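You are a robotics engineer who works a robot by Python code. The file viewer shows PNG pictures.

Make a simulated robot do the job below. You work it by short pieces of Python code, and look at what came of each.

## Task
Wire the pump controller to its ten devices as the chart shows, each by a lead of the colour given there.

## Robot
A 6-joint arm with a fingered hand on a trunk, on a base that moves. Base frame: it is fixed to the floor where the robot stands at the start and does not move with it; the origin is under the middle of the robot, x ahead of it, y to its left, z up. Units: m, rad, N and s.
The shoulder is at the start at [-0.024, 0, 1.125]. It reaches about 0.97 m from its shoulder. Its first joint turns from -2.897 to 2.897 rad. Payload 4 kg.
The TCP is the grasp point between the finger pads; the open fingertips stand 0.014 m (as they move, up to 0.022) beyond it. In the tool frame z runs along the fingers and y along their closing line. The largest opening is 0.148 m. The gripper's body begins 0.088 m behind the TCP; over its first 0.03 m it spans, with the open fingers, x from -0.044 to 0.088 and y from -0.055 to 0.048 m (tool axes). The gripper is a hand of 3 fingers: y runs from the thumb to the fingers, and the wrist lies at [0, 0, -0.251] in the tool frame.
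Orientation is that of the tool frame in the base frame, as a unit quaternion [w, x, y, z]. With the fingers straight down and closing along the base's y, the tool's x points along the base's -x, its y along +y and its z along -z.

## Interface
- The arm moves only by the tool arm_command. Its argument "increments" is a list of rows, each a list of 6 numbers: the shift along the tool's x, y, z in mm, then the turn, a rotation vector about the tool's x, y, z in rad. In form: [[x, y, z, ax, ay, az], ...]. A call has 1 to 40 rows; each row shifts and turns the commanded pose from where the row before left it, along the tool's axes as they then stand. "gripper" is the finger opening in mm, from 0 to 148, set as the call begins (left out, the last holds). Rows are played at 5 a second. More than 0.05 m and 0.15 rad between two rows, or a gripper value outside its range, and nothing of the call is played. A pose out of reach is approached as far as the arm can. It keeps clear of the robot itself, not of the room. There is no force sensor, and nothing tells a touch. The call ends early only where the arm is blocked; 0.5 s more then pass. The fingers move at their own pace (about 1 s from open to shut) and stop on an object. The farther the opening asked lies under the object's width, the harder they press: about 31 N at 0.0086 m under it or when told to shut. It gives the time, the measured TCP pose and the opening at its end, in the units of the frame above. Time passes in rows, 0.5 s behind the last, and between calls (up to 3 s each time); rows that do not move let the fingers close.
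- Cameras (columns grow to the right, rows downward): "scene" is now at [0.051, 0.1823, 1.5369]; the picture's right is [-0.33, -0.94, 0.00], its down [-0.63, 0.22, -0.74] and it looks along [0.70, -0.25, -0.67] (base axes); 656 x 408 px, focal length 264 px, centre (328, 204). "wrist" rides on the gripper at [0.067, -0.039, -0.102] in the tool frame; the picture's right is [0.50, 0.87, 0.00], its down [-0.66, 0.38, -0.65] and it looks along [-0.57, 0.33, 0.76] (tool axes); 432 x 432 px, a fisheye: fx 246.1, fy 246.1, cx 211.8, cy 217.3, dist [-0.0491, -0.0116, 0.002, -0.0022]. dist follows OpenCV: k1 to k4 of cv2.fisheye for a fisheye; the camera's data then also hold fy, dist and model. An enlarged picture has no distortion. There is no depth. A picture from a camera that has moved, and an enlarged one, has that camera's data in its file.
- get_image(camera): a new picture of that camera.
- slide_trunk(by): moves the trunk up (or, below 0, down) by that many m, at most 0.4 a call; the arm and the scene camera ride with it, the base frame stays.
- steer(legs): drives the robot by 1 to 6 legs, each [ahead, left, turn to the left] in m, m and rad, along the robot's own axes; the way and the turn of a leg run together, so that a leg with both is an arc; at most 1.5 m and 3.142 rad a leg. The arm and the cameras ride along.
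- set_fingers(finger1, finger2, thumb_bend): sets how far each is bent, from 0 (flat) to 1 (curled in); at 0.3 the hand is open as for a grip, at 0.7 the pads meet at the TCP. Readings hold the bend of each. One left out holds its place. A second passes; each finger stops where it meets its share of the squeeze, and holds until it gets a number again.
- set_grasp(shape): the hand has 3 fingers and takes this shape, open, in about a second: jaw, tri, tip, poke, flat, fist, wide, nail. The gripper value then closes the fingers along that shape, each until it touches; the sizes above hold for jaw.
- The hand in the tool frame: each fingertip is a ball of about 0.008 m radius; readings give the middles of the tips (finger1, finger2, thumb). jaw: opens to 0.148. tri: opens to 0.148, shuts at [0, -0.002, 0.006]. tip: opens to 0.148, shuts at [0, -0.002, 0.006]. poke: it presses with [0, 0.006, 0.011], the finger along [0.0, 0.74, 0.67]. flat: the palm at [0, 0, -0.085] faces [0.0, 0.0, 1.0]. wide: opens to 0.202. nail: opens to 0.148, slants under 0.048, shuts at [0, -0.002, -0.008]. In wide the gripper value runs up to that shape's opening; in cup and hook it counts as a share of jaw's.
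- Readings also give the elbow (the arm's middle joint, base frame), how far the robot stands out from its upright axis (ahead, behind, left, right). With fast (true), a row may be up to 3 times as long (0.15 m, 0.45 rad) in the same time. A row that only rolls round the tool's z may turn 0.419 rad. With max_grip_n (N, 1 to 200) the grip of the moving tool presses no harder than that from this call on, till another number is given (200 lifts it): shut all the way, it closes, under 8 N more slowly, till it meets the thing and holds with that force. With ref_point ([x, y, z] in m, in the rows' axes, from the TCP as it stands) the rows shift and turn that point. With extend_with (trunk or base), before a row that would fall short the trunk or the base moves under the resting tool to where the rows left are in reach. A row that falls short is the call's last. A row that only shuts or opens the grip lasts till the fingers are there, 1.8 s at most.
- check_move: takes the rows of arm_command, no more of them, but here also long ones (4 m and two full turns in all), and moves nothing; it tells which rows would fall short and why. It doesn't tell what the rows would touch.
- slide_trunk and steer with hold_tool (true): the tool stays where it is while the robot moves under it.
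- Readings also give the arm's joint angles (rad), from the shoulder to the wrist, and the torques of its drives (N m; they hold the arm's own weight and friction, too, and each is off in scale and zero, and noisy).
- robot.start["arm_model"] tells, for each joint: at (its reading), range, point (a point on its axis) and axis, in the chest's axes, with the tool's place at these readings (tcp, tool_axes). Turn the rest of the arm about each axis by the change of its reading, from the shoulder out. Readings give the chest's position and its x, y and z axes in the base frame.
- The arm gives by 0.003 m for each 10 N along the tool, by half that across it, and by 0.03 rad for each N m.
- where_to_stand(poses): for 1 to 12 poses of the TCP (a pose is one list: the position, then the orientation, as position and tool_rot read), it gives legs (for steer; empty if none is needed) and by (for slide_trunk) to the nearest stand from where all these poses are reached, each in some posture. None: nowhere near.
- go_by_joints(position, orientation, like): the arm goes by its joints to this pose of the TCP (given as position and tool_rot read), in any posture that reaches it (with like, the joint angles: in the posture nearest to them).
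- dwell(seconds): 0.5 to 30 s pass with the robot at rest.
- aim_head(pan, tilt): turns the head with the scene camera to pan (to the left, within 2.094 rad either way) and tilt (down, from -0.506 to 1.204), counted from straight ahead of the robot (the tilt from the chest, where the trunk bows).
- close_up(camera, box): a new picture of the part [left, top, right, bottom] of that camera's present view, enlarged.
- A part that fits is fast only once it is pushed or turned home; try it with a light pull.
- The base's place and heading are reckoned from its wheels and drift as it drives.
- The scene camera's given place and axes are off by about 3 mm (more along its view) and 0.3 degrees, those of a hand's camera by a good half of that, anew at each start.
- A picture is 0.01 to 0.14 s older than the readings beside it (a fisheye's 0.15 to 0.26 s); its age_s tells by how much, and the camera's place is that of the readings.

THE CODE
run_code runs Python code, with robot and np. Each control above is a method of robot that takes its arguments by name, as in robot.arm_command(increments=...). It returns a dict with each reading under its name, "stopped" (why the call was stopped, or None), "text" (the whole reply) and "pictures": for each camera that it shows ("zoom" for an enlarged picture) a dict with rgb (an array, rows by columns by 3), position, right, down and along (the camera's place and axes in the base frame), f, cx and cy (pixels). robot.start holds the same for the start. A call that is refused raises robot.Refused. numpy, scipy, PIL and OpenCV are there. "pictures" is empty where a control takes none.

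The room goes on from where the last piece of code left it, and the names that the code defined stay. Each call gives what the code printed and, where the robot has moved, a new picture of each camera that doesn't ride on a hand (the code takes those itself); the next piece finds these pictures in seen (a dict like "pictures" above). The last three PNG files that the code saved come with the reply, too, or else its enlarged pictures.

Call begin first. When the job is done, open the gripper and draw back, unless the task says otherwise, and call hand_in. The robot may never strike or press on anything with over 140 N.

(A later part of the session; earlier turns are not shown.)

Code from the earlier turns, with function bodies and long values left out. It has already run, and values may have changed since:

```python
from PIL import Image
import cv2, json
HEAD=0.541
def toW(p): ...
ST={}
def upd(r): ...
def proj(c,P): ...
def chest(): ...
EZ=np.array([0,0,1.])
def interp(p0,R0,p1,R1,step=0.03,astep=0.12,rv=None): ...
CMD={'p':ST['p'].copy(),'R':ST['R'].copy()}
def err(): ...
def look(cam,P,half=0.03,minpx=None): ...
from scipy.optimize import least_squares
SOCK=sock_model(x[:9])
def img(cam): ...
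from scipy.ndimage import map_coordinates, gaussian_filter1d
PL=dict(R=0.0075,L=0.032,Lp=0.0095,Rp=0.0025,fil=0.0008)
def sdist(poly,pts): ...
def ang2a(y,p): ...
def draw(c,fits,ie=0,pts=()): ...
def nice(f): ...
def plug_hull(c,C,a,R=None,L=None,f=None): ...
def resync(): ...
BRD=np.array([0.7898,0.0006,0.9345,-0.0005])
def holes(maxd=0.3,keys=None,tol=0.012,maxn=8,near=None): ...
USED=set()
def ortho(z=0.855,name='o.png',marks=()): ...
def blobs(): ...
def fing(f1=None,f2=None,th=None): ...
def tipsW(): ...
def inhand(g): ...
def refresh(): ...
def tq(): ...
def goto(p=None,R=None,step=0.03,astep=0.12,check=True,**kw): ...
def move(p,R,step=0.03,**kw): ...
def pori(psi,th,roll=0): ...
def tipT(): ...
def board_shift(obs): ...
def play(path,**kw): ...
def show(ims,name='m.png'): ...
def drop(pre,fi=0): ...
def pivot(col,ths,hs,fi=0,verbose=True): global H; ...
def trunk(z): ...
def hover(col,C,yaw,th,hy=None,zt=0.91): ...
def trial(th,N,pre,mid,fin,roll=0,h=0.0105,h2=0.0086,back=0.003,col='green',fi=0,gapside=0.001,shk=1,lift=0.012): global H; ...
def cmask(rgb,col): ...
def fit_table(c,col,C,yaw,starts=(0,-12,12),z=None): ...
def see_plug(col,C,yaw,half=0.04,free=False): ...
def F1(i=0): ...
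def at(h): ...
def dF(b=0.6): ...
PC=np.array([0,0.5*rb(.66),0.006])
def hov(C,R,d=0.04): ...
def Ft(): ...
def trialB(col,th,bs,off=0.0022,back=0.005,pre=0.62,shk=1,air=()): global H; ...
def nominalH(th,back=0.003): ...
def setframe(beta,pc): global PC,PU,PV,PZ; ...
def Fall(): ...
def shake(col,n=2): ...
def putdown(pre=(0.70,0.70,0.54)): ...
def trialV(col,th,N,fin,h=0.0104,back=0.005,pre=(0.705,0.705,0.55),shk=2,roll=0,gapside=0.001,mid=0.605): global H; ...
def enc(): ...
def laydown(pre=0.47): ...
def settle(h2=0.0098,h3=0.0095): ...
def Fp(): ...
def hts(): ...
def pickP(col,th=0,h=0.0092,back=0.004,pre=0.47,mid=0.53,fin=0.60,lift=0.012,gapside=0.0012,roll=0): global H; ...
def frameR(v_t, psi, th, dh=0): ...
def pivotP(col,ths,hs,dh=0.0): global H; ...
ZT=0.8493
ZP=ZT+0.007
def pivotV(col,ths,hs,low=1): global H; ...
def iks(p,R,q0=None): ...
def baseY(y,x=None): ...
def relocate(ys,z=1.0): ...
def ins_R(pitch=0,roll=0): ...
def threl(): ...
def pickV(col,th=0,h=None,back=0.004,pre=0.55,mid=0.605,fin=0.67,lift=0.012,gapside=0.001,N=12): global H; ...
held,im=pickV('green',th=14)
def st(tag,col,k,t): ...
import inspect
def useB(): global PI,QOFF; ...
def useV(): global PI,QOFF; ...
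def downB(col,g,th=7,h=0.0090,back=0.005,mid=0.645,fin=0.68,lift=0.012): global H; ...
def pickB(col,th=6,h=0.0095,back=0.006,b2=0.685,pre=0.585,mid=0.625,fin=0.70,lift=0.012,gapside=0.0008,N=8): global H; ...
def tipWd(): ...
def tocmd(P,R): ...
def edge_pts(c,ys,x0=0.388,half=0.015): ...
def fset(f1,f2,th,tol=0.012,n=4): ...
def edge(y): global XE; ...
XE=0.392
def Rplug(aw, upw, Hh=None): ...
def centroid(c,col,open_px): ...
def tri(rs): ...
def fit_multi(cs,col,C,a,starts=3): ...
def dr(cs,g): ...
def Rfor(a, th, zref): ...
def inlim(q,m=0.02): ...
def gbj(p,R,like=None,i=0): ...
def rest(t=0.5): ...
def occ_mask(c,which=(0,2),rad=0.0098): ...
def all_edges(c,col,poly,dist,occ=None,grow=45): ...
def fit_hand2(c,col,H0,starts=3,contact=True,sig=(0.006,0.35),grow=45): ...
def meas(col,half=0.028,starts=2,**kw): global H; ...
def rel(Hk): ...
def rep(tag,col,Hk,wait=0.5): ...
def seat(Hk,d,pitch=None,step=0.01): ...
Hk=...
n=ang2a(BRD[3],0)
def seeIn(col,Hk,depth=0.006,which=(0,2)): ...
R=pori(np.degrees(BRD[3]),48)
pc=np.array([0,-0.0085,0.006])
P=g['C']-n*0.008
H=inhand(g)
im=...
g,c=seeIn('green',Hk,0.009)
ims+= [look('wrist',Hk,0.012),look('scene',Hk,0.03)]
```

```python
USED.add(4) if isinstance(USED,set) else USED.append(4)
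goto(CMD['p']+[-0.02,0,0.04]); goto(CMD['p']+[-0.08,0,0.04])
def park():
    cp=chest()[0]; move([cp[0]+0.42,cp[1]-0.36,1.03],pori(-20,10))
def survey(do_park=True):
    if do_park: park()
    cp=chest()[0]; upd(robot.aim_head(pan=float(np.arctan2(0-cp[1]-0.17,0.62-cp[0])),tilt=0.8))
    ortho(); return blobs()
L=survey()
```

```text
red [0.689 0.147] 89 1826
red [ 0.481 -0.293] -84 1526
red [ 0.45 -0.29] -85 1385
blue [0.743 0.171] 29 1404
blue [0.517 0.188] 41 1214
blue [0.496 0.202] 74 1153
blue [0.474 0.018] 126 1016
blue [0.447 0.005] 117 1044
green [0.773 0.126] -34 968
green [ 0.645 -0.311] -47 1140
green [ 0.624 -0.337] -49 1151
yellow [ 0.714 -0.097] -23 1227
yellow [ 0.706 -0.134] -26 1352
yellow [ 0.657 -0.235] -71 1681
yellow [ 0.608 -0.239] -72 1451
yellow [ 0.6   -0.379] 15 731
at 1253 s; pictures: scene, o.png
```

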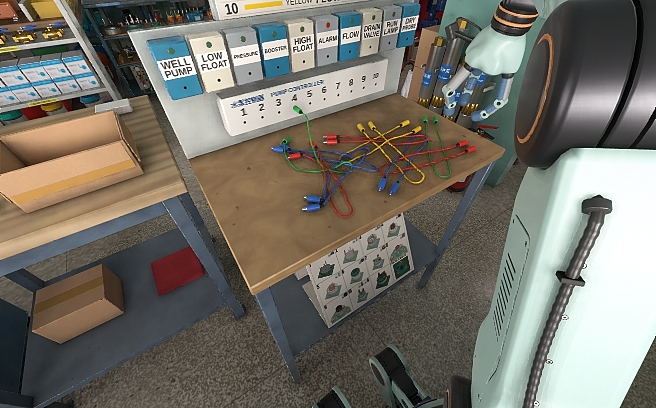

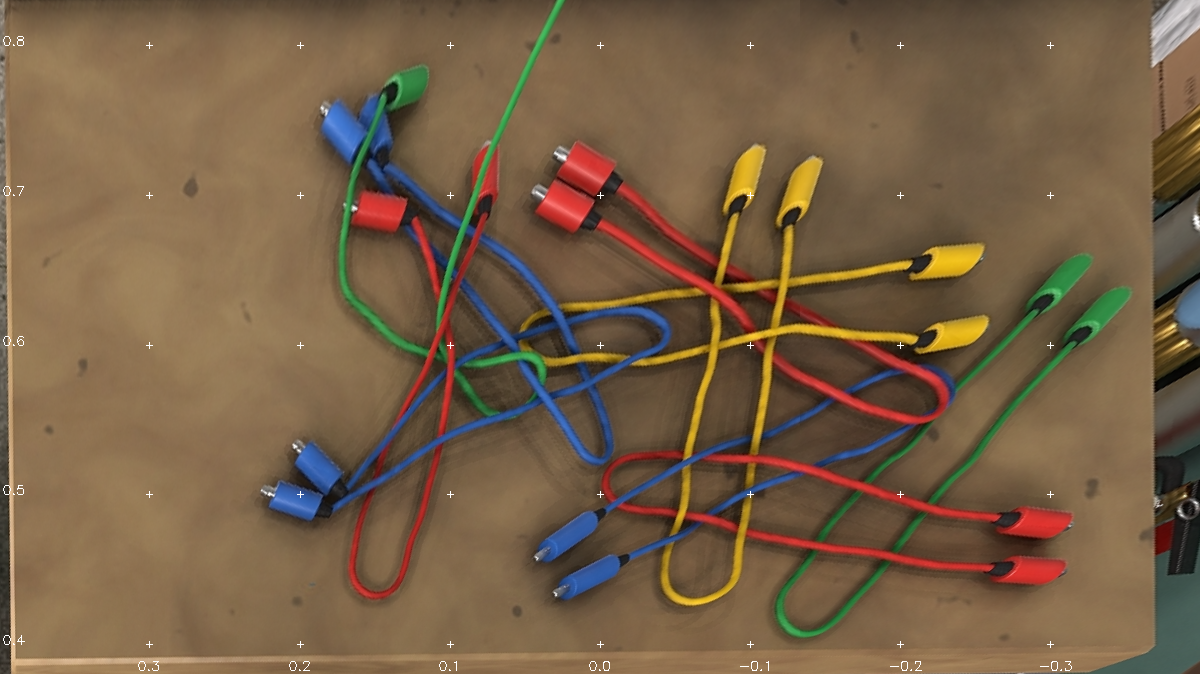

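```python
def fit_tab2(c,col,C,yaw):
    C=np.array([C[0],C[1],ZP]); a=ang2a(np.radians(yaw),0)
    E=all_edges(c,col,plug_hull(c,C,a),np.linalg.norm(C-c['position']),occ_mask(c),25)
    if len(E)<8: return dict(C=C,a=a,yaw=yaw,pitch=0,R=PL['R'],L=PL['L'],n=0,med=9,E=[E],ok=False)
    def res(x): return np.r_[sdist(plug_hull(c,x[:3],ang2a(x[3],x[4])),E),(x[:2]-C[:2])/0.005,(x[2]-ZP)/0.0004,(x[3]-np.radians(yaw))/0.3,x[4]/0.012]
    x=np.r_[C,np.radians(yaw),0]
    for fs in (6,2,0.7): s=least_squares(res,x,loss='cauchy',f_scale=fs,x_scale=[1e-3]*3+[.05]*2,max_nfev=25); x=s.x
    rr=np.abs(s.fun[:len(E)]); n=int((rr<1.2).sum())
    return dict(C=x[:3].copy(),a=ang2a(x[3],x[4]),yaw=np.degrees(x[3]),pitch=np.degrees(x[4]),R=PL['R'],L=PL['L'],n=n,med=float(np.median(rr)),E=[E],ok=n>35 and n>0.5*len(E))
IMS=[]
def pick(col,C,yaw,th=0,back=0.004,pre=0.59,h=0.0092,fin=0.68,N=10,lift=0.006):
    global H
    fset(0.705,0.705,0.55,tol=0.016,n=3); g,c=hover(col,C,yaw,th); fing(None,None,pre)
    R=pori(g['yaw'],th); a=ang2a(np.radians(g['yaw']),0); lat=R[:,1]; h=h+0.0012*th/20
    up=(R@(PC-np.array([-0.007,0.004,0.006])))[2]
    Pp=np.r_[g['C'][:2],ZP]-a*back+lat*0.002
    goto(Pp+[0,0,0.028]-R@PC,R,max_grip_n=N); goto(Pp+[0,0,0.012]-R@PC,R,step=0.008); rest()
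    c=look('wrist',g['C'],0.03); g2=fit_tab2(c,col,g['C'],g['yaw'])
    if not g2['ok'] or np.linalg.norm(g2['C']-g['C'])>0.006: print('  down fit bad',nice(g2)); IMS.append(draw(c,[g2])); g2=g
    o,d=c['position'],g2['C']-c['position']; C=o+d*(ZP-o[2])/d[2]
    tgt=C-a*back+lat*0.001; tgt[2]=ZT+h+up+0.0005
    dp=tgt-R@PC-ST['p']; e=CMD['p']-ST['p']; goto(CMD['p']+dp-0.3*e,R,check=False,step=0.005)
    fing(None,None,0.635); h1=hts(); fing(None,None,fin); F=np.array(ST['r']['fingertips'])
    if F[2,1]<-0.0205: goto(CMD['p']+[0,0,0.001],check=False); fing(None,None,fin)
    h2=hts()
    if lift: goto(CMD['p']+[0,0,lift],step=0.003)
    H=nominalH(th,back); H=(H[0]+[0,0.003,0.001],H[1]); g3,c=meas(col); print('pick',g3['ok'],'z %.1f'%((g3['C'][2]-ZP)*1e3),enc(),h1,h2)
    IMS.append(draw(c,[g3])); return g3['ok'] and held()
def held():
    F=np.array(ST['r']['fingertips']); return (F[:2,1].mean()-F[2,1])>0.0195
def baseto(x=None,y=None,hold=False):
    rx=ST['r']['robot x, y, heading']; P=toW([rx[0],rx[1],0]); d=np.array([0 if x is None else x-P[0],0 if y is None else y-P[1]]); dh=HEAD-rx[2]
    if np.hypot(*d)>0.012:
        d=np.array([[np.cos(dh),-np.sin(dh)],[np.sin(dh),np.cos(dh)]])@d
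        upd(robot.steer(legs=[[float(d[0]),float(d[1]),0]],**({'hold_tool':True} if hold else {}))); resync()
def basexy():
    rx=ST['r']['robot x, y, heading']; return toW([rx[0],rx[1],0])[:2]
baseto(-0.075); print(basexy())
IMS=[]; ok=pick('blue',[0.474,0.016],124); print(ok)
R=Rplug(np.array([0,1.,0]),EZ); goto(np.array([0.407,0.06,ZP+0.006])-R@H[0],R,step=0.02); goto(CMD['p']-[0,0,0.006],check=False); rest()
g,c=meas('blue'); print(g['ok'],enc(),g['C'])
show(IMS+[draw(c,[g]),img('wrist'),look('wrist',[0.392,0.11,ZT],0.02)])
```

```text
[-0.0752  0.2253]
hover C [0.4683 0.0233 0.8588] yaw 124.6 pitch -2.6 n 140 med 0.12
pick True z 7.7 th_rel 5.4 beta 1.6 th(-5.6 -11.9 0.2) f2(-12.3 11.9 0.5) f1(1.9 12.4 2.0) [10.2 10.7 10.4] [10.7 11.6 11.8]
True
True th_rel 8.8 beta -0.3 th(-5.5 -11.8 -0.1) f2(-12.8 12.4 -0.1) f1(1.1 12.7 2.2) [0.4046 0.0607 0.8582]
at 1272 s; pictures: scene, m.png
```

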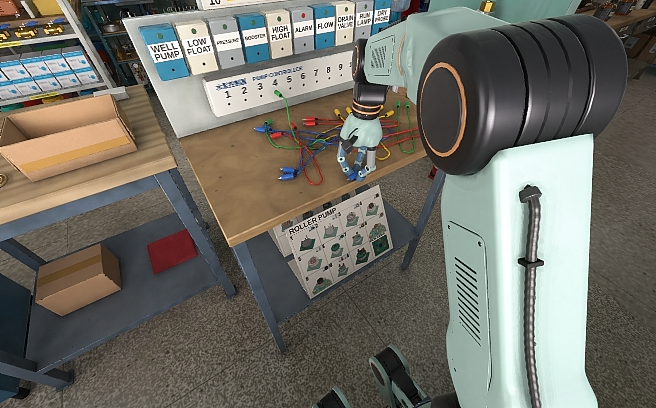

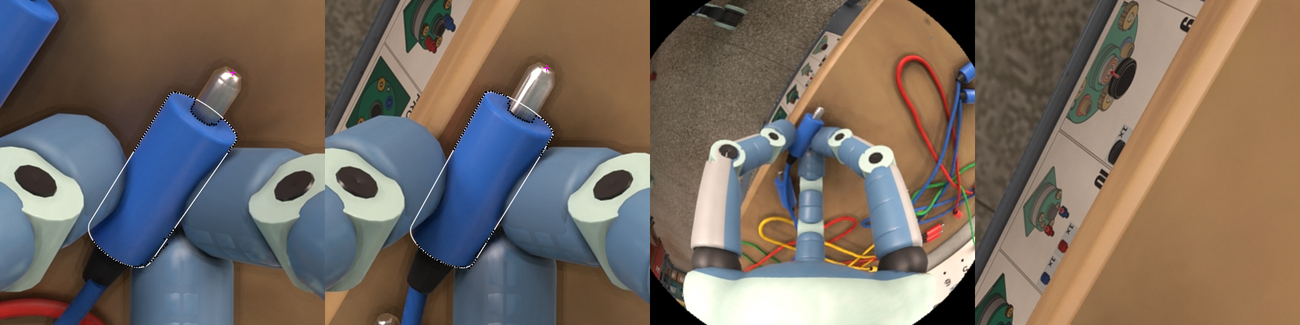

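```python
def edge_prof(y,x0,half=0.010):
    z=look('wrist',[x0,y,ZT],0.02); xs=np.arange(x0-half,x0+half,0.0001); prof=[]
    for yy in y+np.linspace(-0.010,0.010,21):
        uv=(proj(z,np.c_[xs,np.full(len(xs),yy),np.full(len(xs),ZT)])-.5).astype(np.float32)
        prof.append(cv2.remap(z['rgb'].astype(np.float32),uv[None,:,0],uv[None,:,1],cv2.INTER_LINEAR)[0])
    return xs,np.median(prof,0),z
xs,p,z=edge_prof(0.11,0.392); print(z['position'])
for i in range(0,len(xs),5): print('%.4f'%xs[i],np.round(p[i]))
for Rr in (0.00702,0.0071,0.0072):
    PL['R']=Rr; g,c=meas('blue',contact=False); print(Rr,g['n'],len(g['E'][0]),round(g['med'],2),enc(),(g['C'][2]-ZP)*1e3,g['pitch'])
PL['R']=0.00702; print(hts())
```

```text
[0.37   0.1122 0.9745]
0.3820 [140. 125. 112.]
0.3825 [164. 145. 129.]
0.3830 [167. 148. 132.]
0.3835 [169. 150. 135.]
0.3840 [171. 152. 136.]
0.3845 [171. 152. 137.]
0.3850 [173. 154. 138.]
0.3855 [174. 155. 139.]
0.3860 [175. 156. 140.]
0.3865 [174. 154. 140.]
0.3870 [158. 149. 136.]
0.3875 [156. 146. 136.]
0.3880 [158. 147. 137.]
0.3885 [164. 124.  91.]
0.3890 [174. 130.  89.]
0.3895 [178. 135.  91.]
0.3900 [177. 132.  90.]
0.3905 [177. 131.  90.]
0.3910 [178. 133.  91.]
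0.3915 [178. 133.  90.]
0.3920 [197. 149.  99.]
0.3925 [207. 159. 113.]
0.3930 [210. 163. 118.]
0.3935 [212. 165. 121.]
0.3940 [213. 167. 125.]
0.3945 [215. 169. 128.]
0.3950 [188. 142.  96.]
0.3955 [155. 117.  77.]
0.3960 [155. 117.  78.]
0.3965 [154. 117.  78.]
0.3970 [155. 117.  79.]
0.3975 [155. 118.  79.]
0.3980 [156. 118.  80.]
0.3985 [156. 118.  79.]
0.3990 [156. 118.  79.]
0.3995 [156. 118.  80.]
0.4000 [156. 118.  81.]
0.4005 [156. 118.  80.]
0.4010 [155. 118.  80.]
0.4015 [154. 117.  79.]
0.4020 [155. 117.  79.]
0.00702 86 112 0.21 th_rel 8.6 beta -0.2 th(-5.5 -11.8 -0.0) f2(-12.8 12.4 -0.0) f1(1.2 12.8 2.2) 1.8642994843970362 -3.4535840452074935
0.0071 85 113 0.37 th_rel 9.8 beta 0.2 th(-5.5 -11.8 0.2) f2(-12.6 12.4 0.1) f1(1.3 12.6 2.6) 1.4653680760604582 -4.694597596994874
0.0072 78 113 0.45 th_rel 8.7 beta 0.4 th(-5.3 -11.9 0.7) f2(-12.4 12.3 0.7) f1(1.6 12.5 2.9) 1.121630898815562 -3.600352681184151
[ 9.1  9.6 11. ]
at 1272 s; pictures: 2161_zoom.png, 2163_zoom.png, 2165_zoom.png
```

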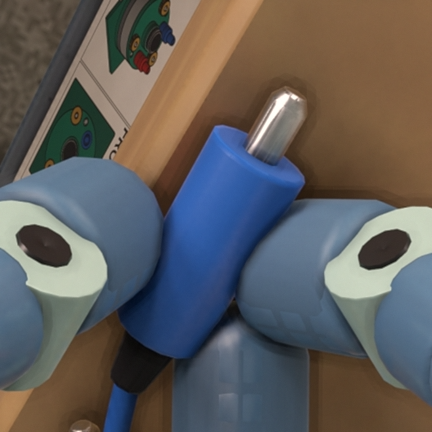

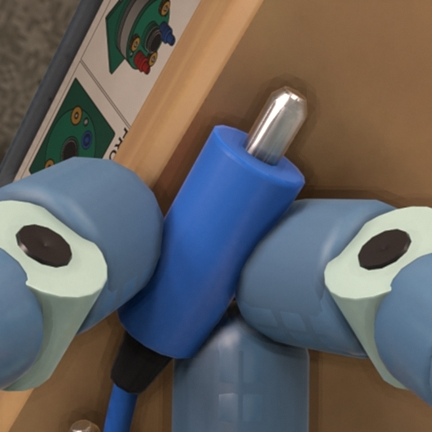

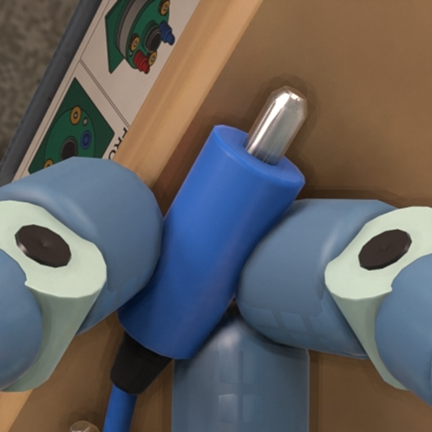

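```python
def find_edge(y):
    global XE
    out=[]
    for yy in (y+0.045,y+0.065):
        xs,p,z=edge_prof(yy,XE+0.003,0.008); s=p.sum(1); gr=gaussian_filter1d(s,1.5,order=1); ok=(p[:,0]>p[:,2]*1.4); 
        sc=np.where(np.roll(ok,8)&np.roll(ok,-8),-gr,0); sc[:10]=0; sc[-10:]=0; i=np.argmax(sc); out.append((xs[i]-0.003,sc[i]))
    print('edge',np.round(out,4))
    if min(o[1] for o in out)>4 and abs(out[0][0]-out[1][0])<0.001: XE=float(np.mean([o[0] for o in out])); return True
    return False
def pinchc():
    F=np.array(ST['r']['fingertips']); return (F[:2].mean(0)+F[2])/2
def edge_pivot(col,YE,thf=50,rho=40,over=0.0015,d=-0.0007):
    global H
    aw=np.array([0,1.,0]); Pe=np.array([XE+d,YE,ZP]); Pc=pinchc(); back=(H[0]-Pc)@H[1]; th0=threl()
    def up_(r): return np.array([-np.sin(np.radians(r)),0,np.cos(np.radians(r))])
    def hp(Hh,r,dz=0): R=Rplug(aw,up_(r),Hh); return Pe+[0,0,dz]-R@Hh[0],R
    path=interp(CMD['p'],CMD['R'],*hp(H,0,0.001),0.008,0.1)+[hp(H,r,0.001*(1-r/rho)) for r in np.linspace(0,rho,7)[1:]]
    play(path); g,c=meas(col,starts=1); print(' rolled',g['ok'],enc(),np.round((g['C']-Pe)*1e3,1),np.round(err()[0],1)); IMS.append(draw(c,[g]))
    Pc=pinchc(); back=(H[0]-Pc)@H[1]; th0=threl(); H0=H; q0=H0[0]-H0[1]*back-Pc; path=[]
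    for s in np.linspace(0,1,9)[1:]:
        t=np.radians(th0+(thf-th0)*s); a=np.array([np.cos(t),H0[1][1]*(1-s),np.sin(t)]); a/=np.linalg.norm(a); upv=np.array([np.sin(t),0,-np.cos(t)])
        Hh=(Pc+q0*(1-s)+upv*over*min(1,2*s)+a*back,a); path.append(hp(Hh,rho))
    play(path); H=(Hh[0]-upv*over,Hh[1]); g,c=meas(col,starts=3); print(' turned',g['ok'],enc(),np.round((g['C']-Pe)*1e3,1),np.round(err()[0],1),Fall()); IMS.append(draw(c,[g]))
    return up_(rho)
IMS=[]; print(find_edge(0.06)); u=edge_pivot('blue',0.06); IMS.append(look('scene',[XE,0.06,0.87],0.05)); show(IMS)
```

```text
edge [[ 0.3923 16.9266]
 [ 0.3918 19.8476]]
True
 rolled True th_rel 7.3 beta -3.9 th(-4.9 -12.2 0.3) f2(-13.5 12.9 0.0) f1(1.4 12.9 2.5) [-2.   0.9  1.8] [-1.6  0.5  1.4]
 turned True th_rel 41.3 beta -6.5 th(-3.3 -12.4 -1.8) f2(-10.7 13.6 -3.3) f1(-0.5 11.8 3.7) [-4.5 -1.4  1.9] [-3.6 -0.5  1.8] [  7.7   5.4   6.9  -4.4   8.1   5.5   0.4 -18.5   7.8]
at 1278 s; pictures: scene, m.png
```

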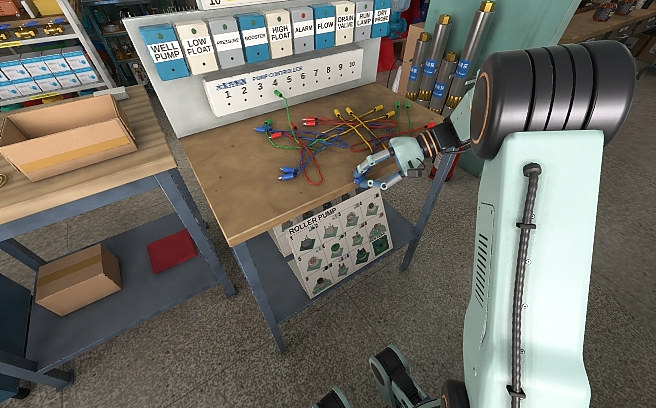

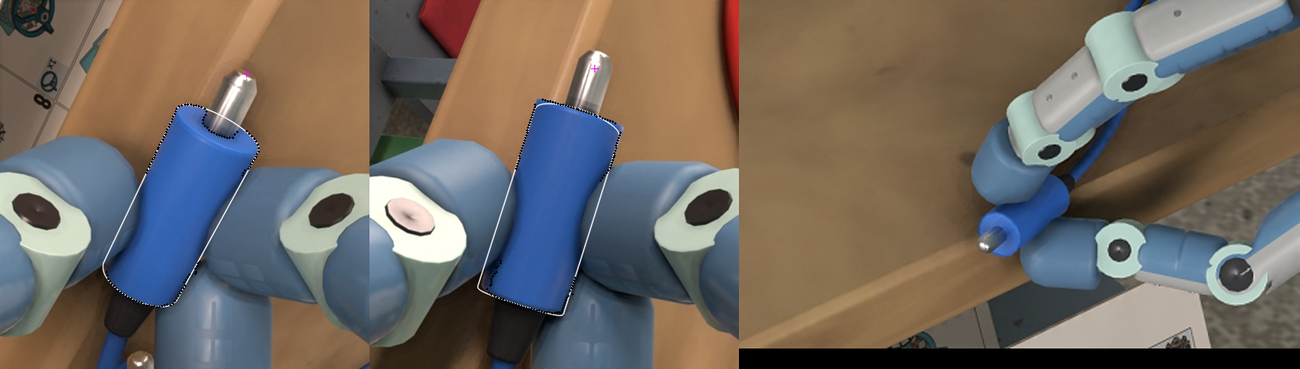

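```python
goto(CMD['p']+u*0.006,step=0.003,max_grip_n=14); fing(None,None,0.70); goto(CMD['p']+u*0.01+[0.01,0,0.03]); rest()
H=(H[0],np.array([np.cos(0.55),-0.05,np.sin(0.55)])/np.linalg.norm([1,0.05]))
g,c=meas('blue',starts=4); print(g['ok'],g['n'],len(g['E'][0]),g['med'],enc(),Fall())
hsv=cv2.cvtColor(c['rgb'],cv2.COLOR_RGB2HSV)
im=np.hstack([np.array(draw(c,[g])),cv2.cvtColor(hsv[...,1],cv2.COLOR_GRAY2RGB),cv2.cvtColor(cmask(c['rgb'],'blue')*255,cv2.COLOR_GRAY2RGB)]); Image.fromarray(im).save('m.png')
```

```text
True 83 111 0.18210170021568928 th_rel 27.1 beta -4.0 th(-4.5 -11.7 -1.9) f2(-12.9 11.8 -3.2) f1(0.8 10.7 3.4) [  8.4   7.    7.1  -6.7   8.9   6.8   0.  -15.1   8.8]
at 1283 s; pictures: scene, m.png
```

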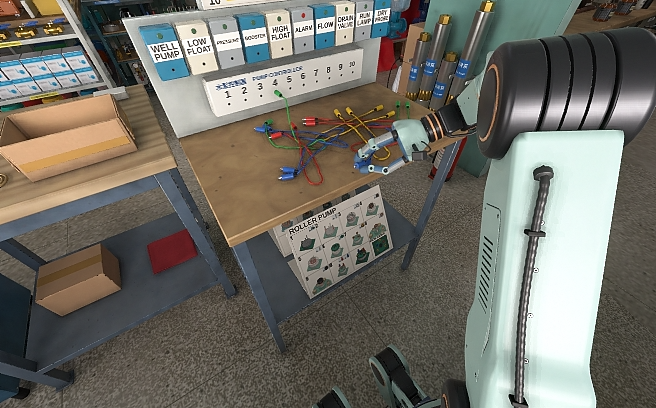

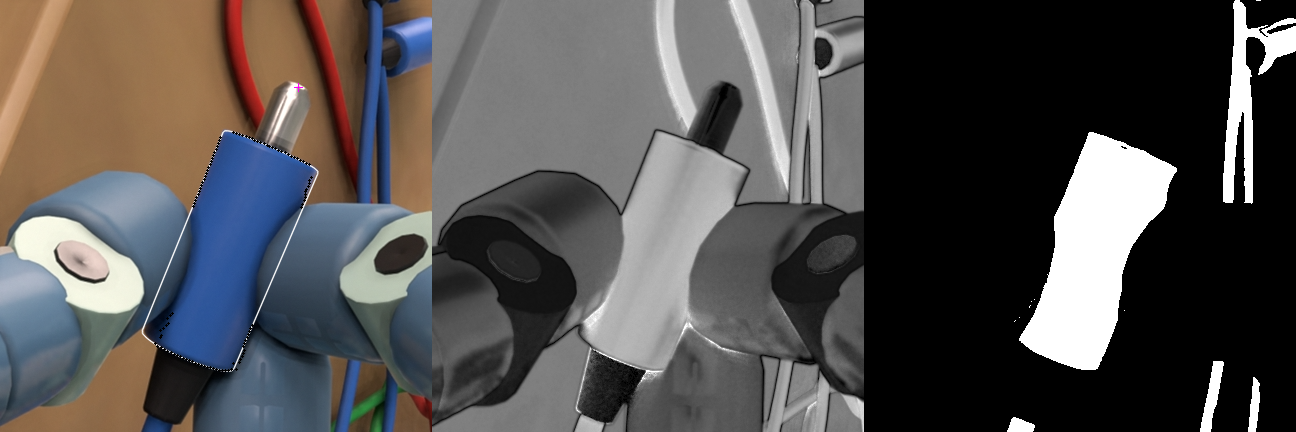

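```python
PL['Lp']=0.010
def up_(r): return np.array([-np.sin(np.radians(r)),0,np.cos(np.radians(r))])
def pivot2(col,YE,thf=58,rho=50,over=0.001,d=-0.001,approach=True,nrow=8):
    global H
    aw=np.array([0,1.,0]); Pe=np.array([XE+d,YE,ZP])
    def hp(Hh,off=0): R=Rplug(aw,up_(rho),Hh); return Pe+up_(30)*off-R@Hh[0],R
    if approach: goto(*hp(H,0.012)); goto(*hp(H,0.0),step=0.006)
    Pc=pinchc(); back=(H[0]-Pc)@H[1]; th0=threl(); H0=H; q0=H0[0]-H0[1]*back-Pc; path=[]
    for s in np.linspace(0,1,nrow+1)[1:]:
        t=np.radians(th0+(thf-th0)*s); a=np.array([np.cos(t),H0[1][1]*(1-s),np.sin(t)]); a/=np.linalg.norm(a); upv=np.array([np.sin(t),0,-np.cos(t)])
        Hh=(Pc+q0*(1-s)+upv*over*min(1,2*s)+a*back,a); path.append(hp(Hh))
    play(path); t=np.radians((th0+2*thf)/3); a=np.array([np.cos(t),0,np.sin(t)]); H=(Pc+a*back,a); g,c=meas(col,starts=3); print(' turned',g['ok'],enc(),np.round((g['C']-Pe)*1e3,1),np.round(err()[0],1),Fall(),hts(),np.round(ST['q'],2)); IMS.append(draw(c,[g]))
IMS=[]; pivot2('blue',0.06); IMS.append(look('scene',[XE,0.06,0.87],0.04))
goto(CMD['p']+up_(40)*0.012,step=0.004); goto(CMD['p']+[0.01,0,0.03]); rest(); g,c=meas('blue',starts=3); print(g['ok'],g['n'],len(g['E'][0]),g['med'],enc(),Fall()); IMS.append(draw(c,[g])); show(IMS)
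```

```text
turned True th_rel 43.3 beta -6.3 th(-4.3 -11.1 -1.4) f2(-11.3 12.8 -4.9) f1(-0.1 10.4 4.9) [-2.6  0.1  2.4] [-2.3  0.6  0.6] [  8.9   8.1   7.6  -5.9  11.4   7.2   0.2 -13.    8.1] [-0.5 15.2 20.5] [ 0.84  0.5   0.    1.64  1.19  1.71 -1.81]
True 96 122 0.33877772093201486 th_rel 43.2 beta -6.8 th(-4.4 -12.3 -1.7) f2(-12.1 11.4 -6.1) f1(-0.3 10.5 3.6) [  7.6   9.7   7.8  -7.5  11.6   6.9  -0.4 -12.6   7.5]
at 1290 s; pictures: scene, m.png
```

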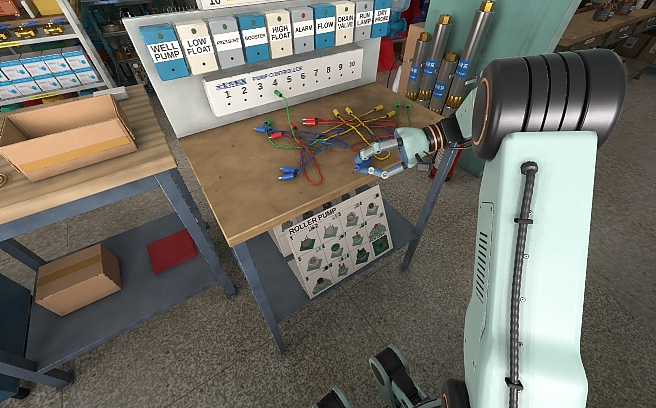

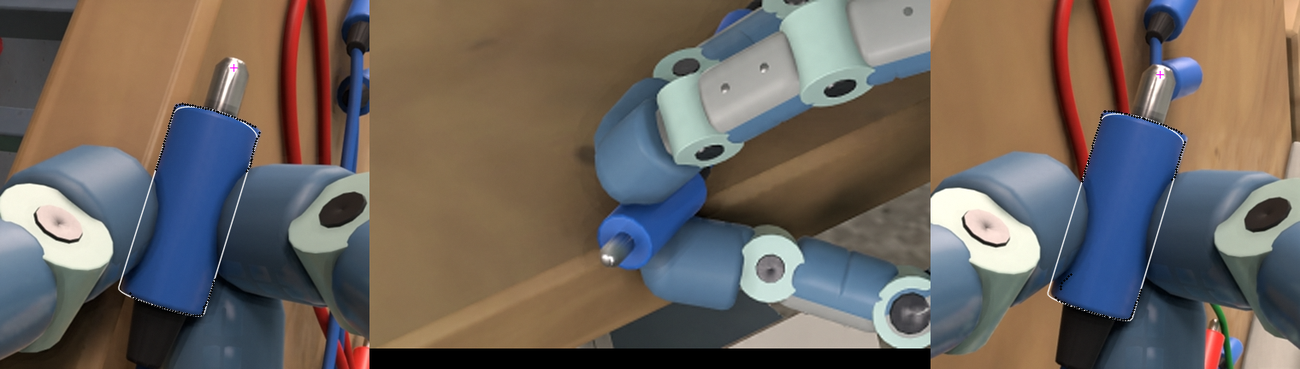

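```python
E=g['E'][0]; T=tipsW(); out=[]
for L_ in (0.030,0.031):
  for th in (26,30,34,38,42,46):
    def res(x):
        t=np.radians(th); a=ST['R']@np.array([np.cos(t)*np.cos(x[3]),np.cos(t)*np.sin(x[3]),np.sin(t)]); return sdist(plug_hull(c,x[:3],a,L=L_),E)
    x=np.r_[g['C'],-0.1]
    for fs in (3,0.8): s=least_squares(res,x,loss='cauchy',f_scale=fs,x_scale=[1e-3]*3+[.05]); x=s.x
    print(L_,th,round(s.cost,1),(np.abs(s.fun)<1).sum(),np.round(ST['R'].T@(x[:3]-ST['p'])*1e3,1),round(np.degrees(x[3]),1))
z=look('wrist',g['C']+g['a']*0.002,0.026); im=cv2.resize(z['rgb'],None,fx=2,fy=2,interpolation=cv2.INTER_CUBIC)
im2=cv2.resize(np.array(draw(c,[g])),None,fx=2,fy=2,interpolation=cv2.INTER_CUBIC); Image.fromarray(np.hstack([im[:,100:700],im2[:,100:700]])).save('m.png')
```

```text
0.03 26 40.9 88 [ 6.4 -1.4  8.5] -10.7
0.03 30 31.2 97 [ 5.9 -1.2  8.8] -9.9
0.03 34 35.6 92 [ 5.7 -1.2  8.6] -8.9
0.03 38 45.4 80 [ 5.7 -1.4  8. ] -7.6
0.03 42 34.6 92 [ 4.8 -0.9  9.7] -7.1
0.03 46 39.1 87 [ 4.6 -0.7 10.5] -5.7
0.031 26 30.1 100 [ 4.5 -0.2 12. ] -12.0
0.031 30 19.2 108 [ 4.  -0.1 12.2] -11.0
0.031 34 23.3 103 [ 3.9 -0.1 11.9] -9.8
0.031 38 32.6 94 [ 4.  -0.4 11. ] -8.6
0.031 42 43.9 68 [ 3.3  0.1 12.7] -7.9
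0.031 46 52.6 69 [ 2.7  0.4 13.9] -7.1
at 1290 s; pictures: m.png
```

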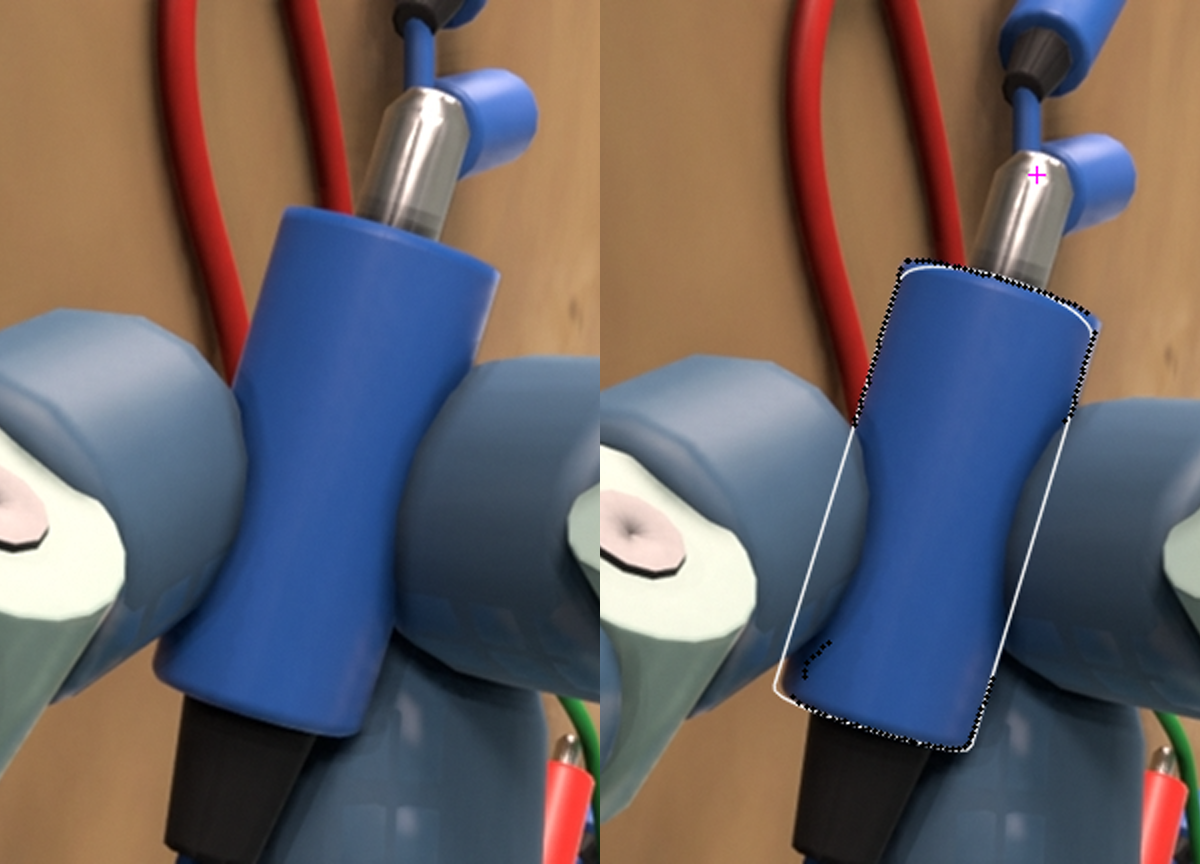

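```python
def fit_hand2(c,col,H0,starts=3,contact=True,sig=(0.006,0.35),grow=45,which=(0,2)):
    C=ST['p']+ST['R']@H0[0]; a=ST['R']@H0[1]; T=tipsW(); v=C-c['position']; e1=v-a*(a@v); e1/=np.linalg.norm(e1); e2=np.cross(a,e1)
    E=all_edges(c,col,plug_hull(c,C,a),np.linalg.norm(v),occ_mask(c,which),grow)
    def un(x): v=a+x[3]*e1+x[4]*e2; return x[:3],v/np.linalg.norm(v)
    if len(E)<8: return dict(C=C,a=a,yaw=0,pitch=0,R=PL['R'],L=PL['L'],n=0,med=9,E=[E],sd=np.ones(5),ok=False)
    def res(x):
        CC,aa=un(x); o=[sdist(plug_hull(c,CC,aa,R=x[5]),E),(CC-C)/sig[0],x[3:5]/sig[1],[(x[5]-0.00695)/0.0001]]
        if contact: o.append((np.linalg.norm(np.cross(T-CC,aa),axis=1)-0.0125)/0.001)
        return np.concatenate(o)
    best=None
    for d in (0,-0.2,0.2,-0.4,0.4)[:starts]:
        x=np.r_[C,d,0,0.00695]
        for fs in (4,1.5,0.7):
            s=least_squares(res,x,loss='cauchy',f_scale=fs,x_scale=[1e-3]*3+[.05]*2+[1e-4],max_nfev=20); x=s.x
        if best is None or s.cost<best.cost: best=s
    CC,aa=un(best.x); rr=np.abs(best.fun[:len(E)]); n=int((rr<1.2).sum())
    cov=np.linalg.inv(best.jac.T@best.jac+1e-6*np.eye(6))*0.5**2
    return dict(C=CC.copy(),a=aa,yaw=np.degrees(np.arctan2(aa[1],aa[0])),pitch=np.degrees(np.arcsin(aa[2])),R=best.x[5],L=PL['L'],n=n,med=float(np.median(rr)),E=[E],sd=np.sqrt(np.diag(cov))[:5]*[1e3,1e3,1e3,57.3,57.3],ok=n>35 and n>0.5*len(E))
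import time; t0=time.time()
g,c=meas('blue',starts=3); print(time.time()-t0,g['ok'],g['n'],len(g['E'][0]),g['med'],g['R'],g['sd'],enc(),H)
Image.fromarray(cv2.resize(np.array(draw(c,[g])),None,fx=2,fy=2,interpolation=cv2.INTER_CUBIC)).save('m.png')
```

```text
2.721827983856201 True 116 123 0.20816489160247897 0.00681413828437156 [0.072  0.0473 0.0338 0.4677 0.1083] th_rel 31.7 beta -10.7 th(-4.1 -12.1 -2.6) f2(-14.2 10.8 -5.8) f1(-0.7 11.0 1.3) (array([ 0.006 , -0.0013,  0.0084]), array([ 0.8404, -0.1585,  0.5183]))
at 1290 s; pictures: m.png
```

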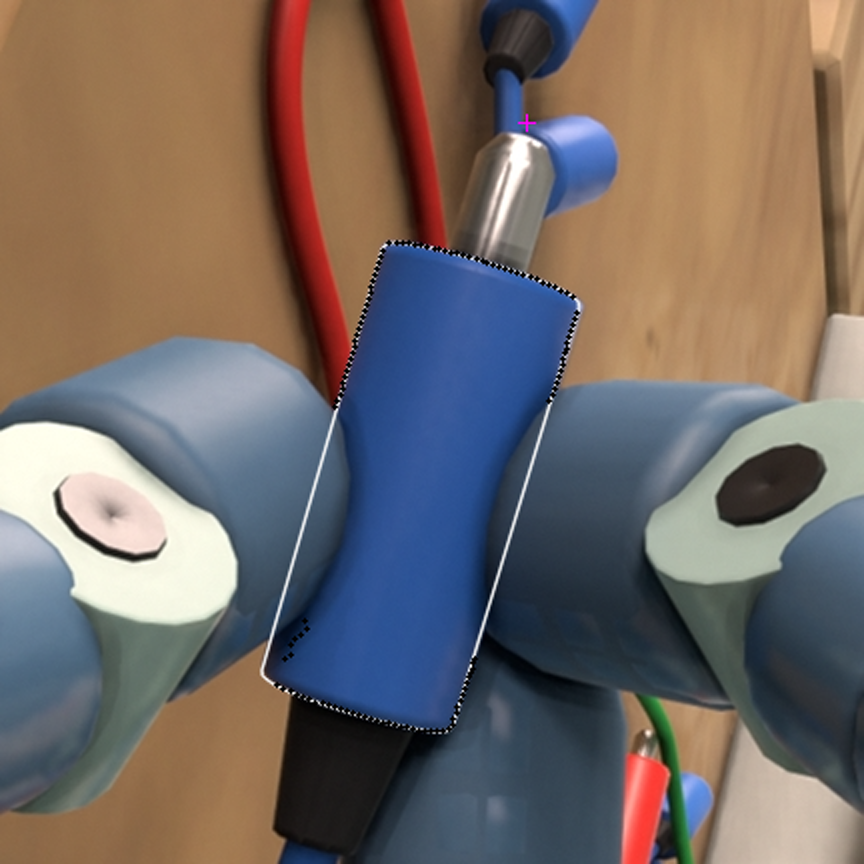

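```python
PL['Lp']=0.0093
def minpitch():
    # least nose-up angle for camera and knuckle to clear the panel at full depth
    f=H[0]+H[1]*0.015; need=max(np.degrees(np.arctan2(0.088-f[0],f[2]+0.088)),np.degrees(np.arctan2(0.060-f[0],f[2]+0.045)))+3
    return float(max(0.5,need-threl()))
def carry(col,k,dy=0.14,bx=0.055):
    n=ang2a(BRD[3],0); S=SOCK[k]; y0=CMD['p'][1]
    move([0.47,y0,0.915],pori(60,25)); 
    baseto(bx,S[1]+dy,hold=True)
    move([0.60,(y0+S[1])/2,max(0.92,S[2]-0.03)],pori(0,35))
    g,c=meas(col); print('carry',g['ok'],enc())
    R=ins_R(minpitch()); move(tocmd(S-n*0.035,R),R)
def aim(col,k,maxn=4,Hk=None):
    rest(); g,c=meas(col,starts=2); ob=holes(near=SOCK[k],maxn=maxn)
    if len(ob)>=2:
        t,res=board_shift(ob); Hk=SOCK[k]+t
    d,an=rel(Hk); print('aim',g['ok'],[o[0] for o in ob],np.round((Hk-SOCK[k])*1e3,1),'res %.1f'%(max(res) if len(ob)>=2 else -1),'tip',np.round(d,1),'ang',np.round(an,1),'th %.1f'%threl())
    IMS.append(draw(c,[g],pts=[Hk])); return Hk,g['ok']
def shift_to(Hk,d,pitch=None):
    n=ang2a(BRD[3],0); R=CMD['R']
    if pitch is not None: R=ins_R(pitch)@ST['R'].T@CMD['R']
    P=CMD['p']+CMD['R']@tipT()+(Hk+n*d-tipWd()); goto(P-R@tipT(),R,step=0.008,check=False)
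IMS=[]; carry('blue',7); Hk,ok=aim('blue',7,5); print(minpitch(),enc())
shift_to(Hk,-0.008,minpitch()); Hk,ok=aim('blue',7,4,Hk); IMS.append(img('wrist')); show(IMS)
```

```text
carry True th_rel 34.5 beta -9.7 th(-4.4 -11.4 -2.0) f2(-13.1 10.7 -5.6) f1(-0.6 10.5 1.7)
aim True [7, 6, 8, 9] [3.2 3.4 0. ] res 0.8 tip [-37.7  -3.7   1.2] ang [-0.3  2.1] th 35.1
1.894880548488075 th_rel 35.1 beta -9.4 th(-4.4 -11.4 -2.0) f2(-13.0 10.7 -5.6) f1(-0.6 10.5 1.8)
aim True [] [3.2 3.4 0. ] res -1.0 tip [-9.2 -0.3 -1. ] ang [0.4 1.8] th 35.0
at 1303 s; pictures: scene, m.png
```

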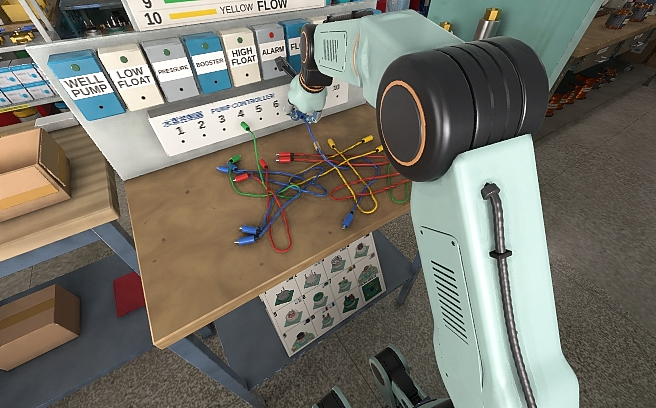

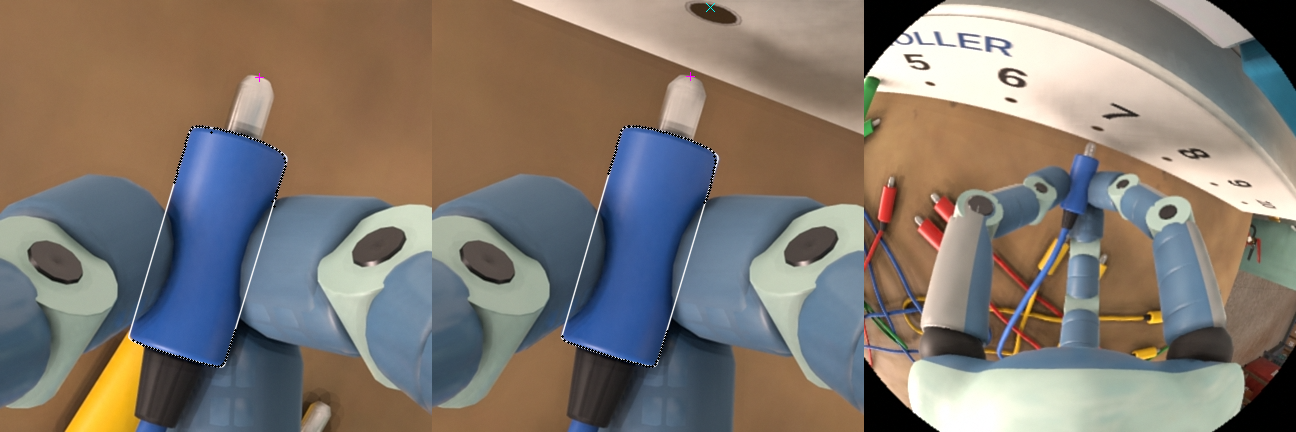

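```python
exec(inspect.getsource(holes).replace('<0.35','<0.2'))
def push(col,Hk,maxF=13,verbose=True):
    n=ang2a(BRD[3],0); t0=tq().copy(); H0=H[0].copy(); lever=0.251*abs(ST['R'][2,2])+0.0
    shift_to(Hk,0.0015)
    for i in range(12):
        upd(robot.dwell(seconds=0.5)) if i==0 else None
        g,c=meas(col,starts=1); d,an=rel(Hk); F=-(tq()[5]-t0[5])/lever; slip=-(H[0]-H0)@H[1]*1e3; ex=err()[0][0]; gap=((Hk-tipsW())@n).min()*1e3
        if verbose: print('  push',g['ok'],'tip',np.round(d,1),'ang',np.round(an,1),'F %.1f ex %.1f slip %.1f gap %.1f'%(F,ex,slip,gap))
        if d[0]<1.3 and (F>5.5 or slip>2.5): IMS.append(draw(c,[g],pts=[Hk])); return 'miss',d[0]
        if F>maxF or ex<-8 or slip>8 or gap<9.5: break
        goto(CMD['p']+n*0.0025,check=False)
    IMS.append(draw(c,[g],pts=[Hk])); return 'in',d[0]
IMS=[]; Hk,ok=aim('blue',7,4,Hk)
print(push('blue',Hk)); IMS.append(look('wrist',Hk,0.012)); show(IMS)
```

```text
aim True [7, 6] [2.3 2.9 0.3] res 0.3 tip [-8.4 -2.1 -2.5] ang [-1.8 -4.6] th 41.5
  push True tip [ 1.5  0.2 -2. ] ang [-2. -4.] F 0.6 ex -0.6 slip -0.1 gap 23.2
  push True tip [2.8 0.6 0.5] ang [-2.6 -1. ] F 2.9 ex -1.2 slip 0.7 gap 21.7
  push True tip [ 4.8 -0.3  0. ] ang [-3.1 -2. ] F 5.2 ex -1.4 slip 1.0 gap 20.0
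  push True tip [6.3 0.5 0.1] ang [-3. -2.] F 8.2 ex -2.0 slip 1.3 gap 18.8
  push True tip [6.2 0.8 0.5] ang [-1.9 -2.2] F 11.0 ex -3.6 slip 2.4 gap 17.8
  push True tip [6.9 0.8 0.3] ang [-1.6 -1.9] F 11.6 ex -4.8 slip 3.0 gap 17.7
  push True tip [ 9.6 -1.3 -0.2] ang [-2.8 -4.4] F 6.8 ex -2.7 slip 4.8 gap 13.3
  push True tip [ 9.   0.  -2.9] ang [-4.3 -5.8] F 8.6 ex -4.2 slip 6.0 gap 12.5
  push True tip [10.  -0.7 -2.2] ang [-2.9 -6.1] F 13.6 ex -5.1 slip 6.5 gap 10.9
('in', np.float64(10.049927338645062))
at 1309 s; pictures: scene, m.png
```

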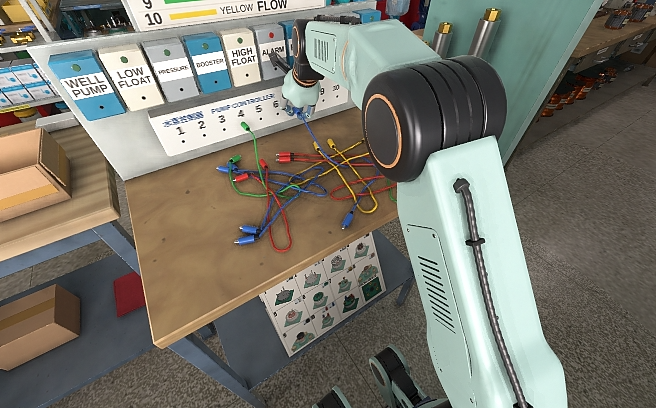

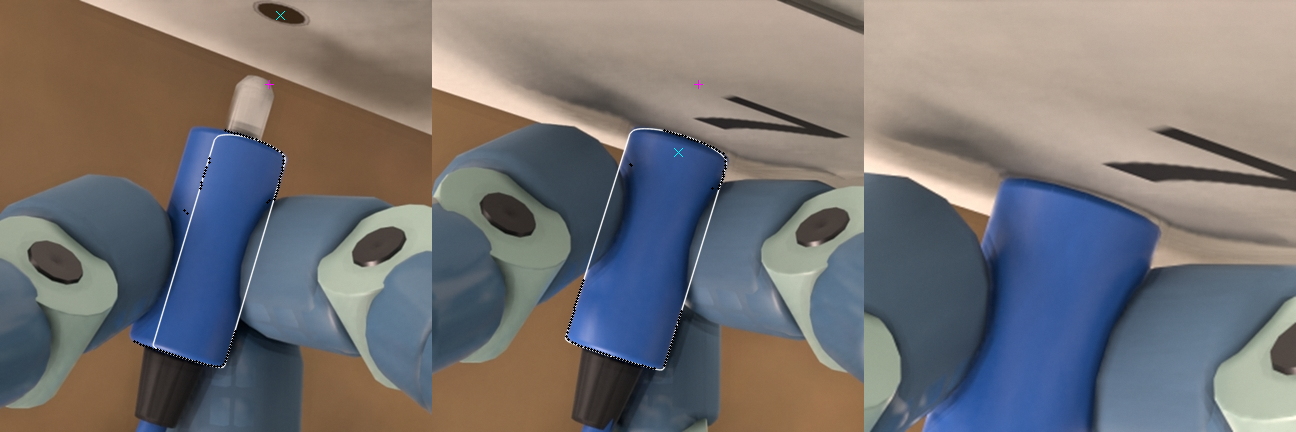

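```python
def release(Hk):
    n=ang2a(BRD[3],0); e=err()[0][0]*1e-3
    goto(CMD['p']+n*(e-0.0005),check=False); fing(0.62,0.62,0.58); goto(CMD['p']-n*0.008,check=False); rest()
im0=np.array(IMS[0]); hsv=cv2.cvtColor(cv2.GaussianBlur(im0,(0,0),1),cv2.COLOR_RGB2HSV).astype(int)
for (u,v) in [(186,165),(192,165),(198,165),(210,165),(250,175),(278,178),(140,330),(148,330),(165,335),(120,220),(160,250),(270,260),(250,330),(235,370),(160,290)]: print((u,v),im0[v,u],hsv[v,u]*[2,1,1])
release(Hk); USED.add(7) if isinstance(USED,set) else USED.append(7)
g,c=seeIn('blue',Hk,0.009); print(g['ok'],g['n'],(g['C']+g['a']*0.0243-Hk)*1e3,g['a']); show([draw(c,[g],pts=[Hk]),look('wrist',Hk,0.012),look('scene',Hk,0.03)])
```

```text
(186, 165) [ 62  96 164] [220 159 164]
(192, 165) [ 81 110 172] [222 135 172]
(198, 165) [101 122 177] [222 110 178]
(210, 165) [ 84 111 173] [222 131 170]
(250, 175) [ 54  83 140] [220 156 139]
(278, 178) [ 65  77 117] [224 104  86]
(140, 330) [ 41  74 133] [218 178 133]
(148, 330) [ 42  80 146] [218 181 145]
(165, 335) [ 52  88 153] [218 168 152]
(120, 220) [ 74  90 105] [210  75 105]
(160, 250) [52 68 82] [208  90  82]
(270, 260) [ 97 115 136] [212  73 136]
(250, 330) [ 8 17 24] [208 181  24]
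(235, 370) [63 76 91] [212  77  93]
(160, 290) [25 38 56] [216 141  58]
True 166 [ 9.0815  0.0921 -0.5531] [ 0.9998  0.0019 -0.0213]
at 1312 s; pictures: scene, m.png
```

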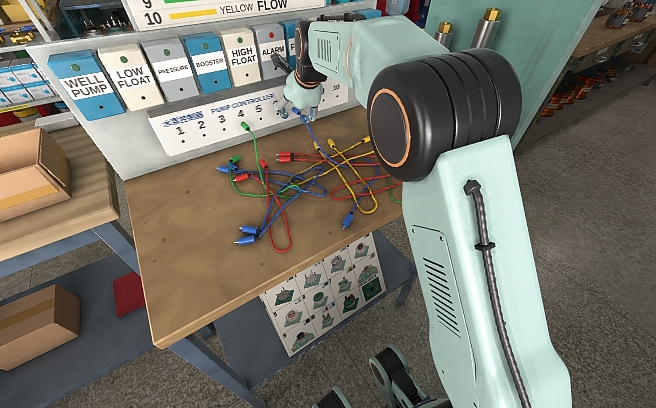

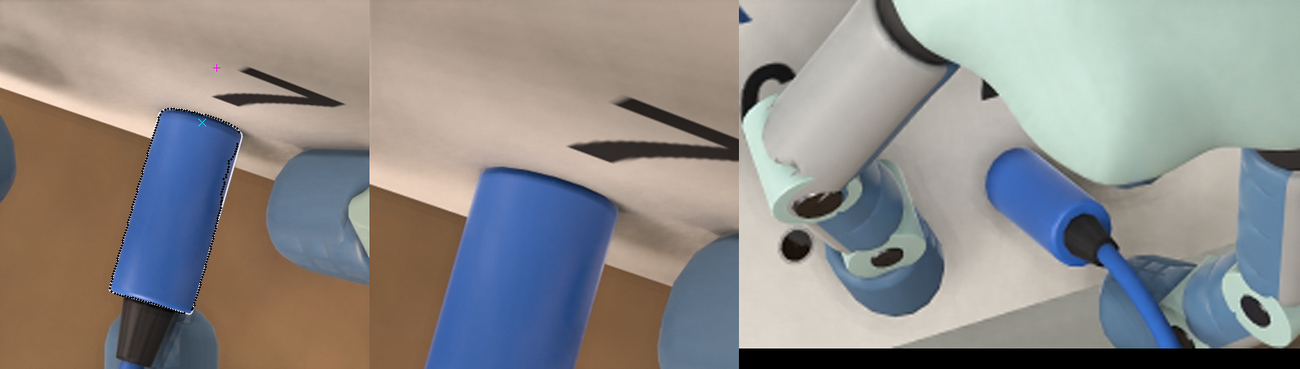

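```python
_cm0=cmask
def cmask(rgb,col):
    m=_cm0(rgb,col)
    if col=='blue':
        h=cv2.cvtColor(cv2.GaussianBlur(rgb,(0,0),0.9),cv2.COLOR_RGB2HSV_FULL); Hh=h[...,0]*(360/256.); S=h[...,1]/255.; V=h[...,2]
        m=m|((Hh>217)&(Hh<255)&(S>.26)&(V>75)).astype(np.uint8)
    return m
def retreat():
    goto(CMD['p']+[-0.012,0,0.03],check=False); goto(CMD['p']+[-0.09,0,0.03])
retreat(); baseto(0.0,0.0); L=survey()
```

```text
red [0.715 0.076] -3 1078
red [0.686 0.144] 91 1790
blue [0.744 0.174] -156 1299
blue [0.518 0.188] 41 1201
blue [0.495 0.203] 70 1308
blue [0.43  0.002] 125 1195
green [0.772 0.131] -35 1445
green [ 0.646 -0.309] -43 938
green [ 0.625 -0.335] -45 986
yellow [ 0.699 -0.128] -16 1104
yellow [ 0.657 -0.233] -69 1735
yellow [ 0.601 -0.238] -68 1556
at 1319 s; pictures: scene, o.png
```

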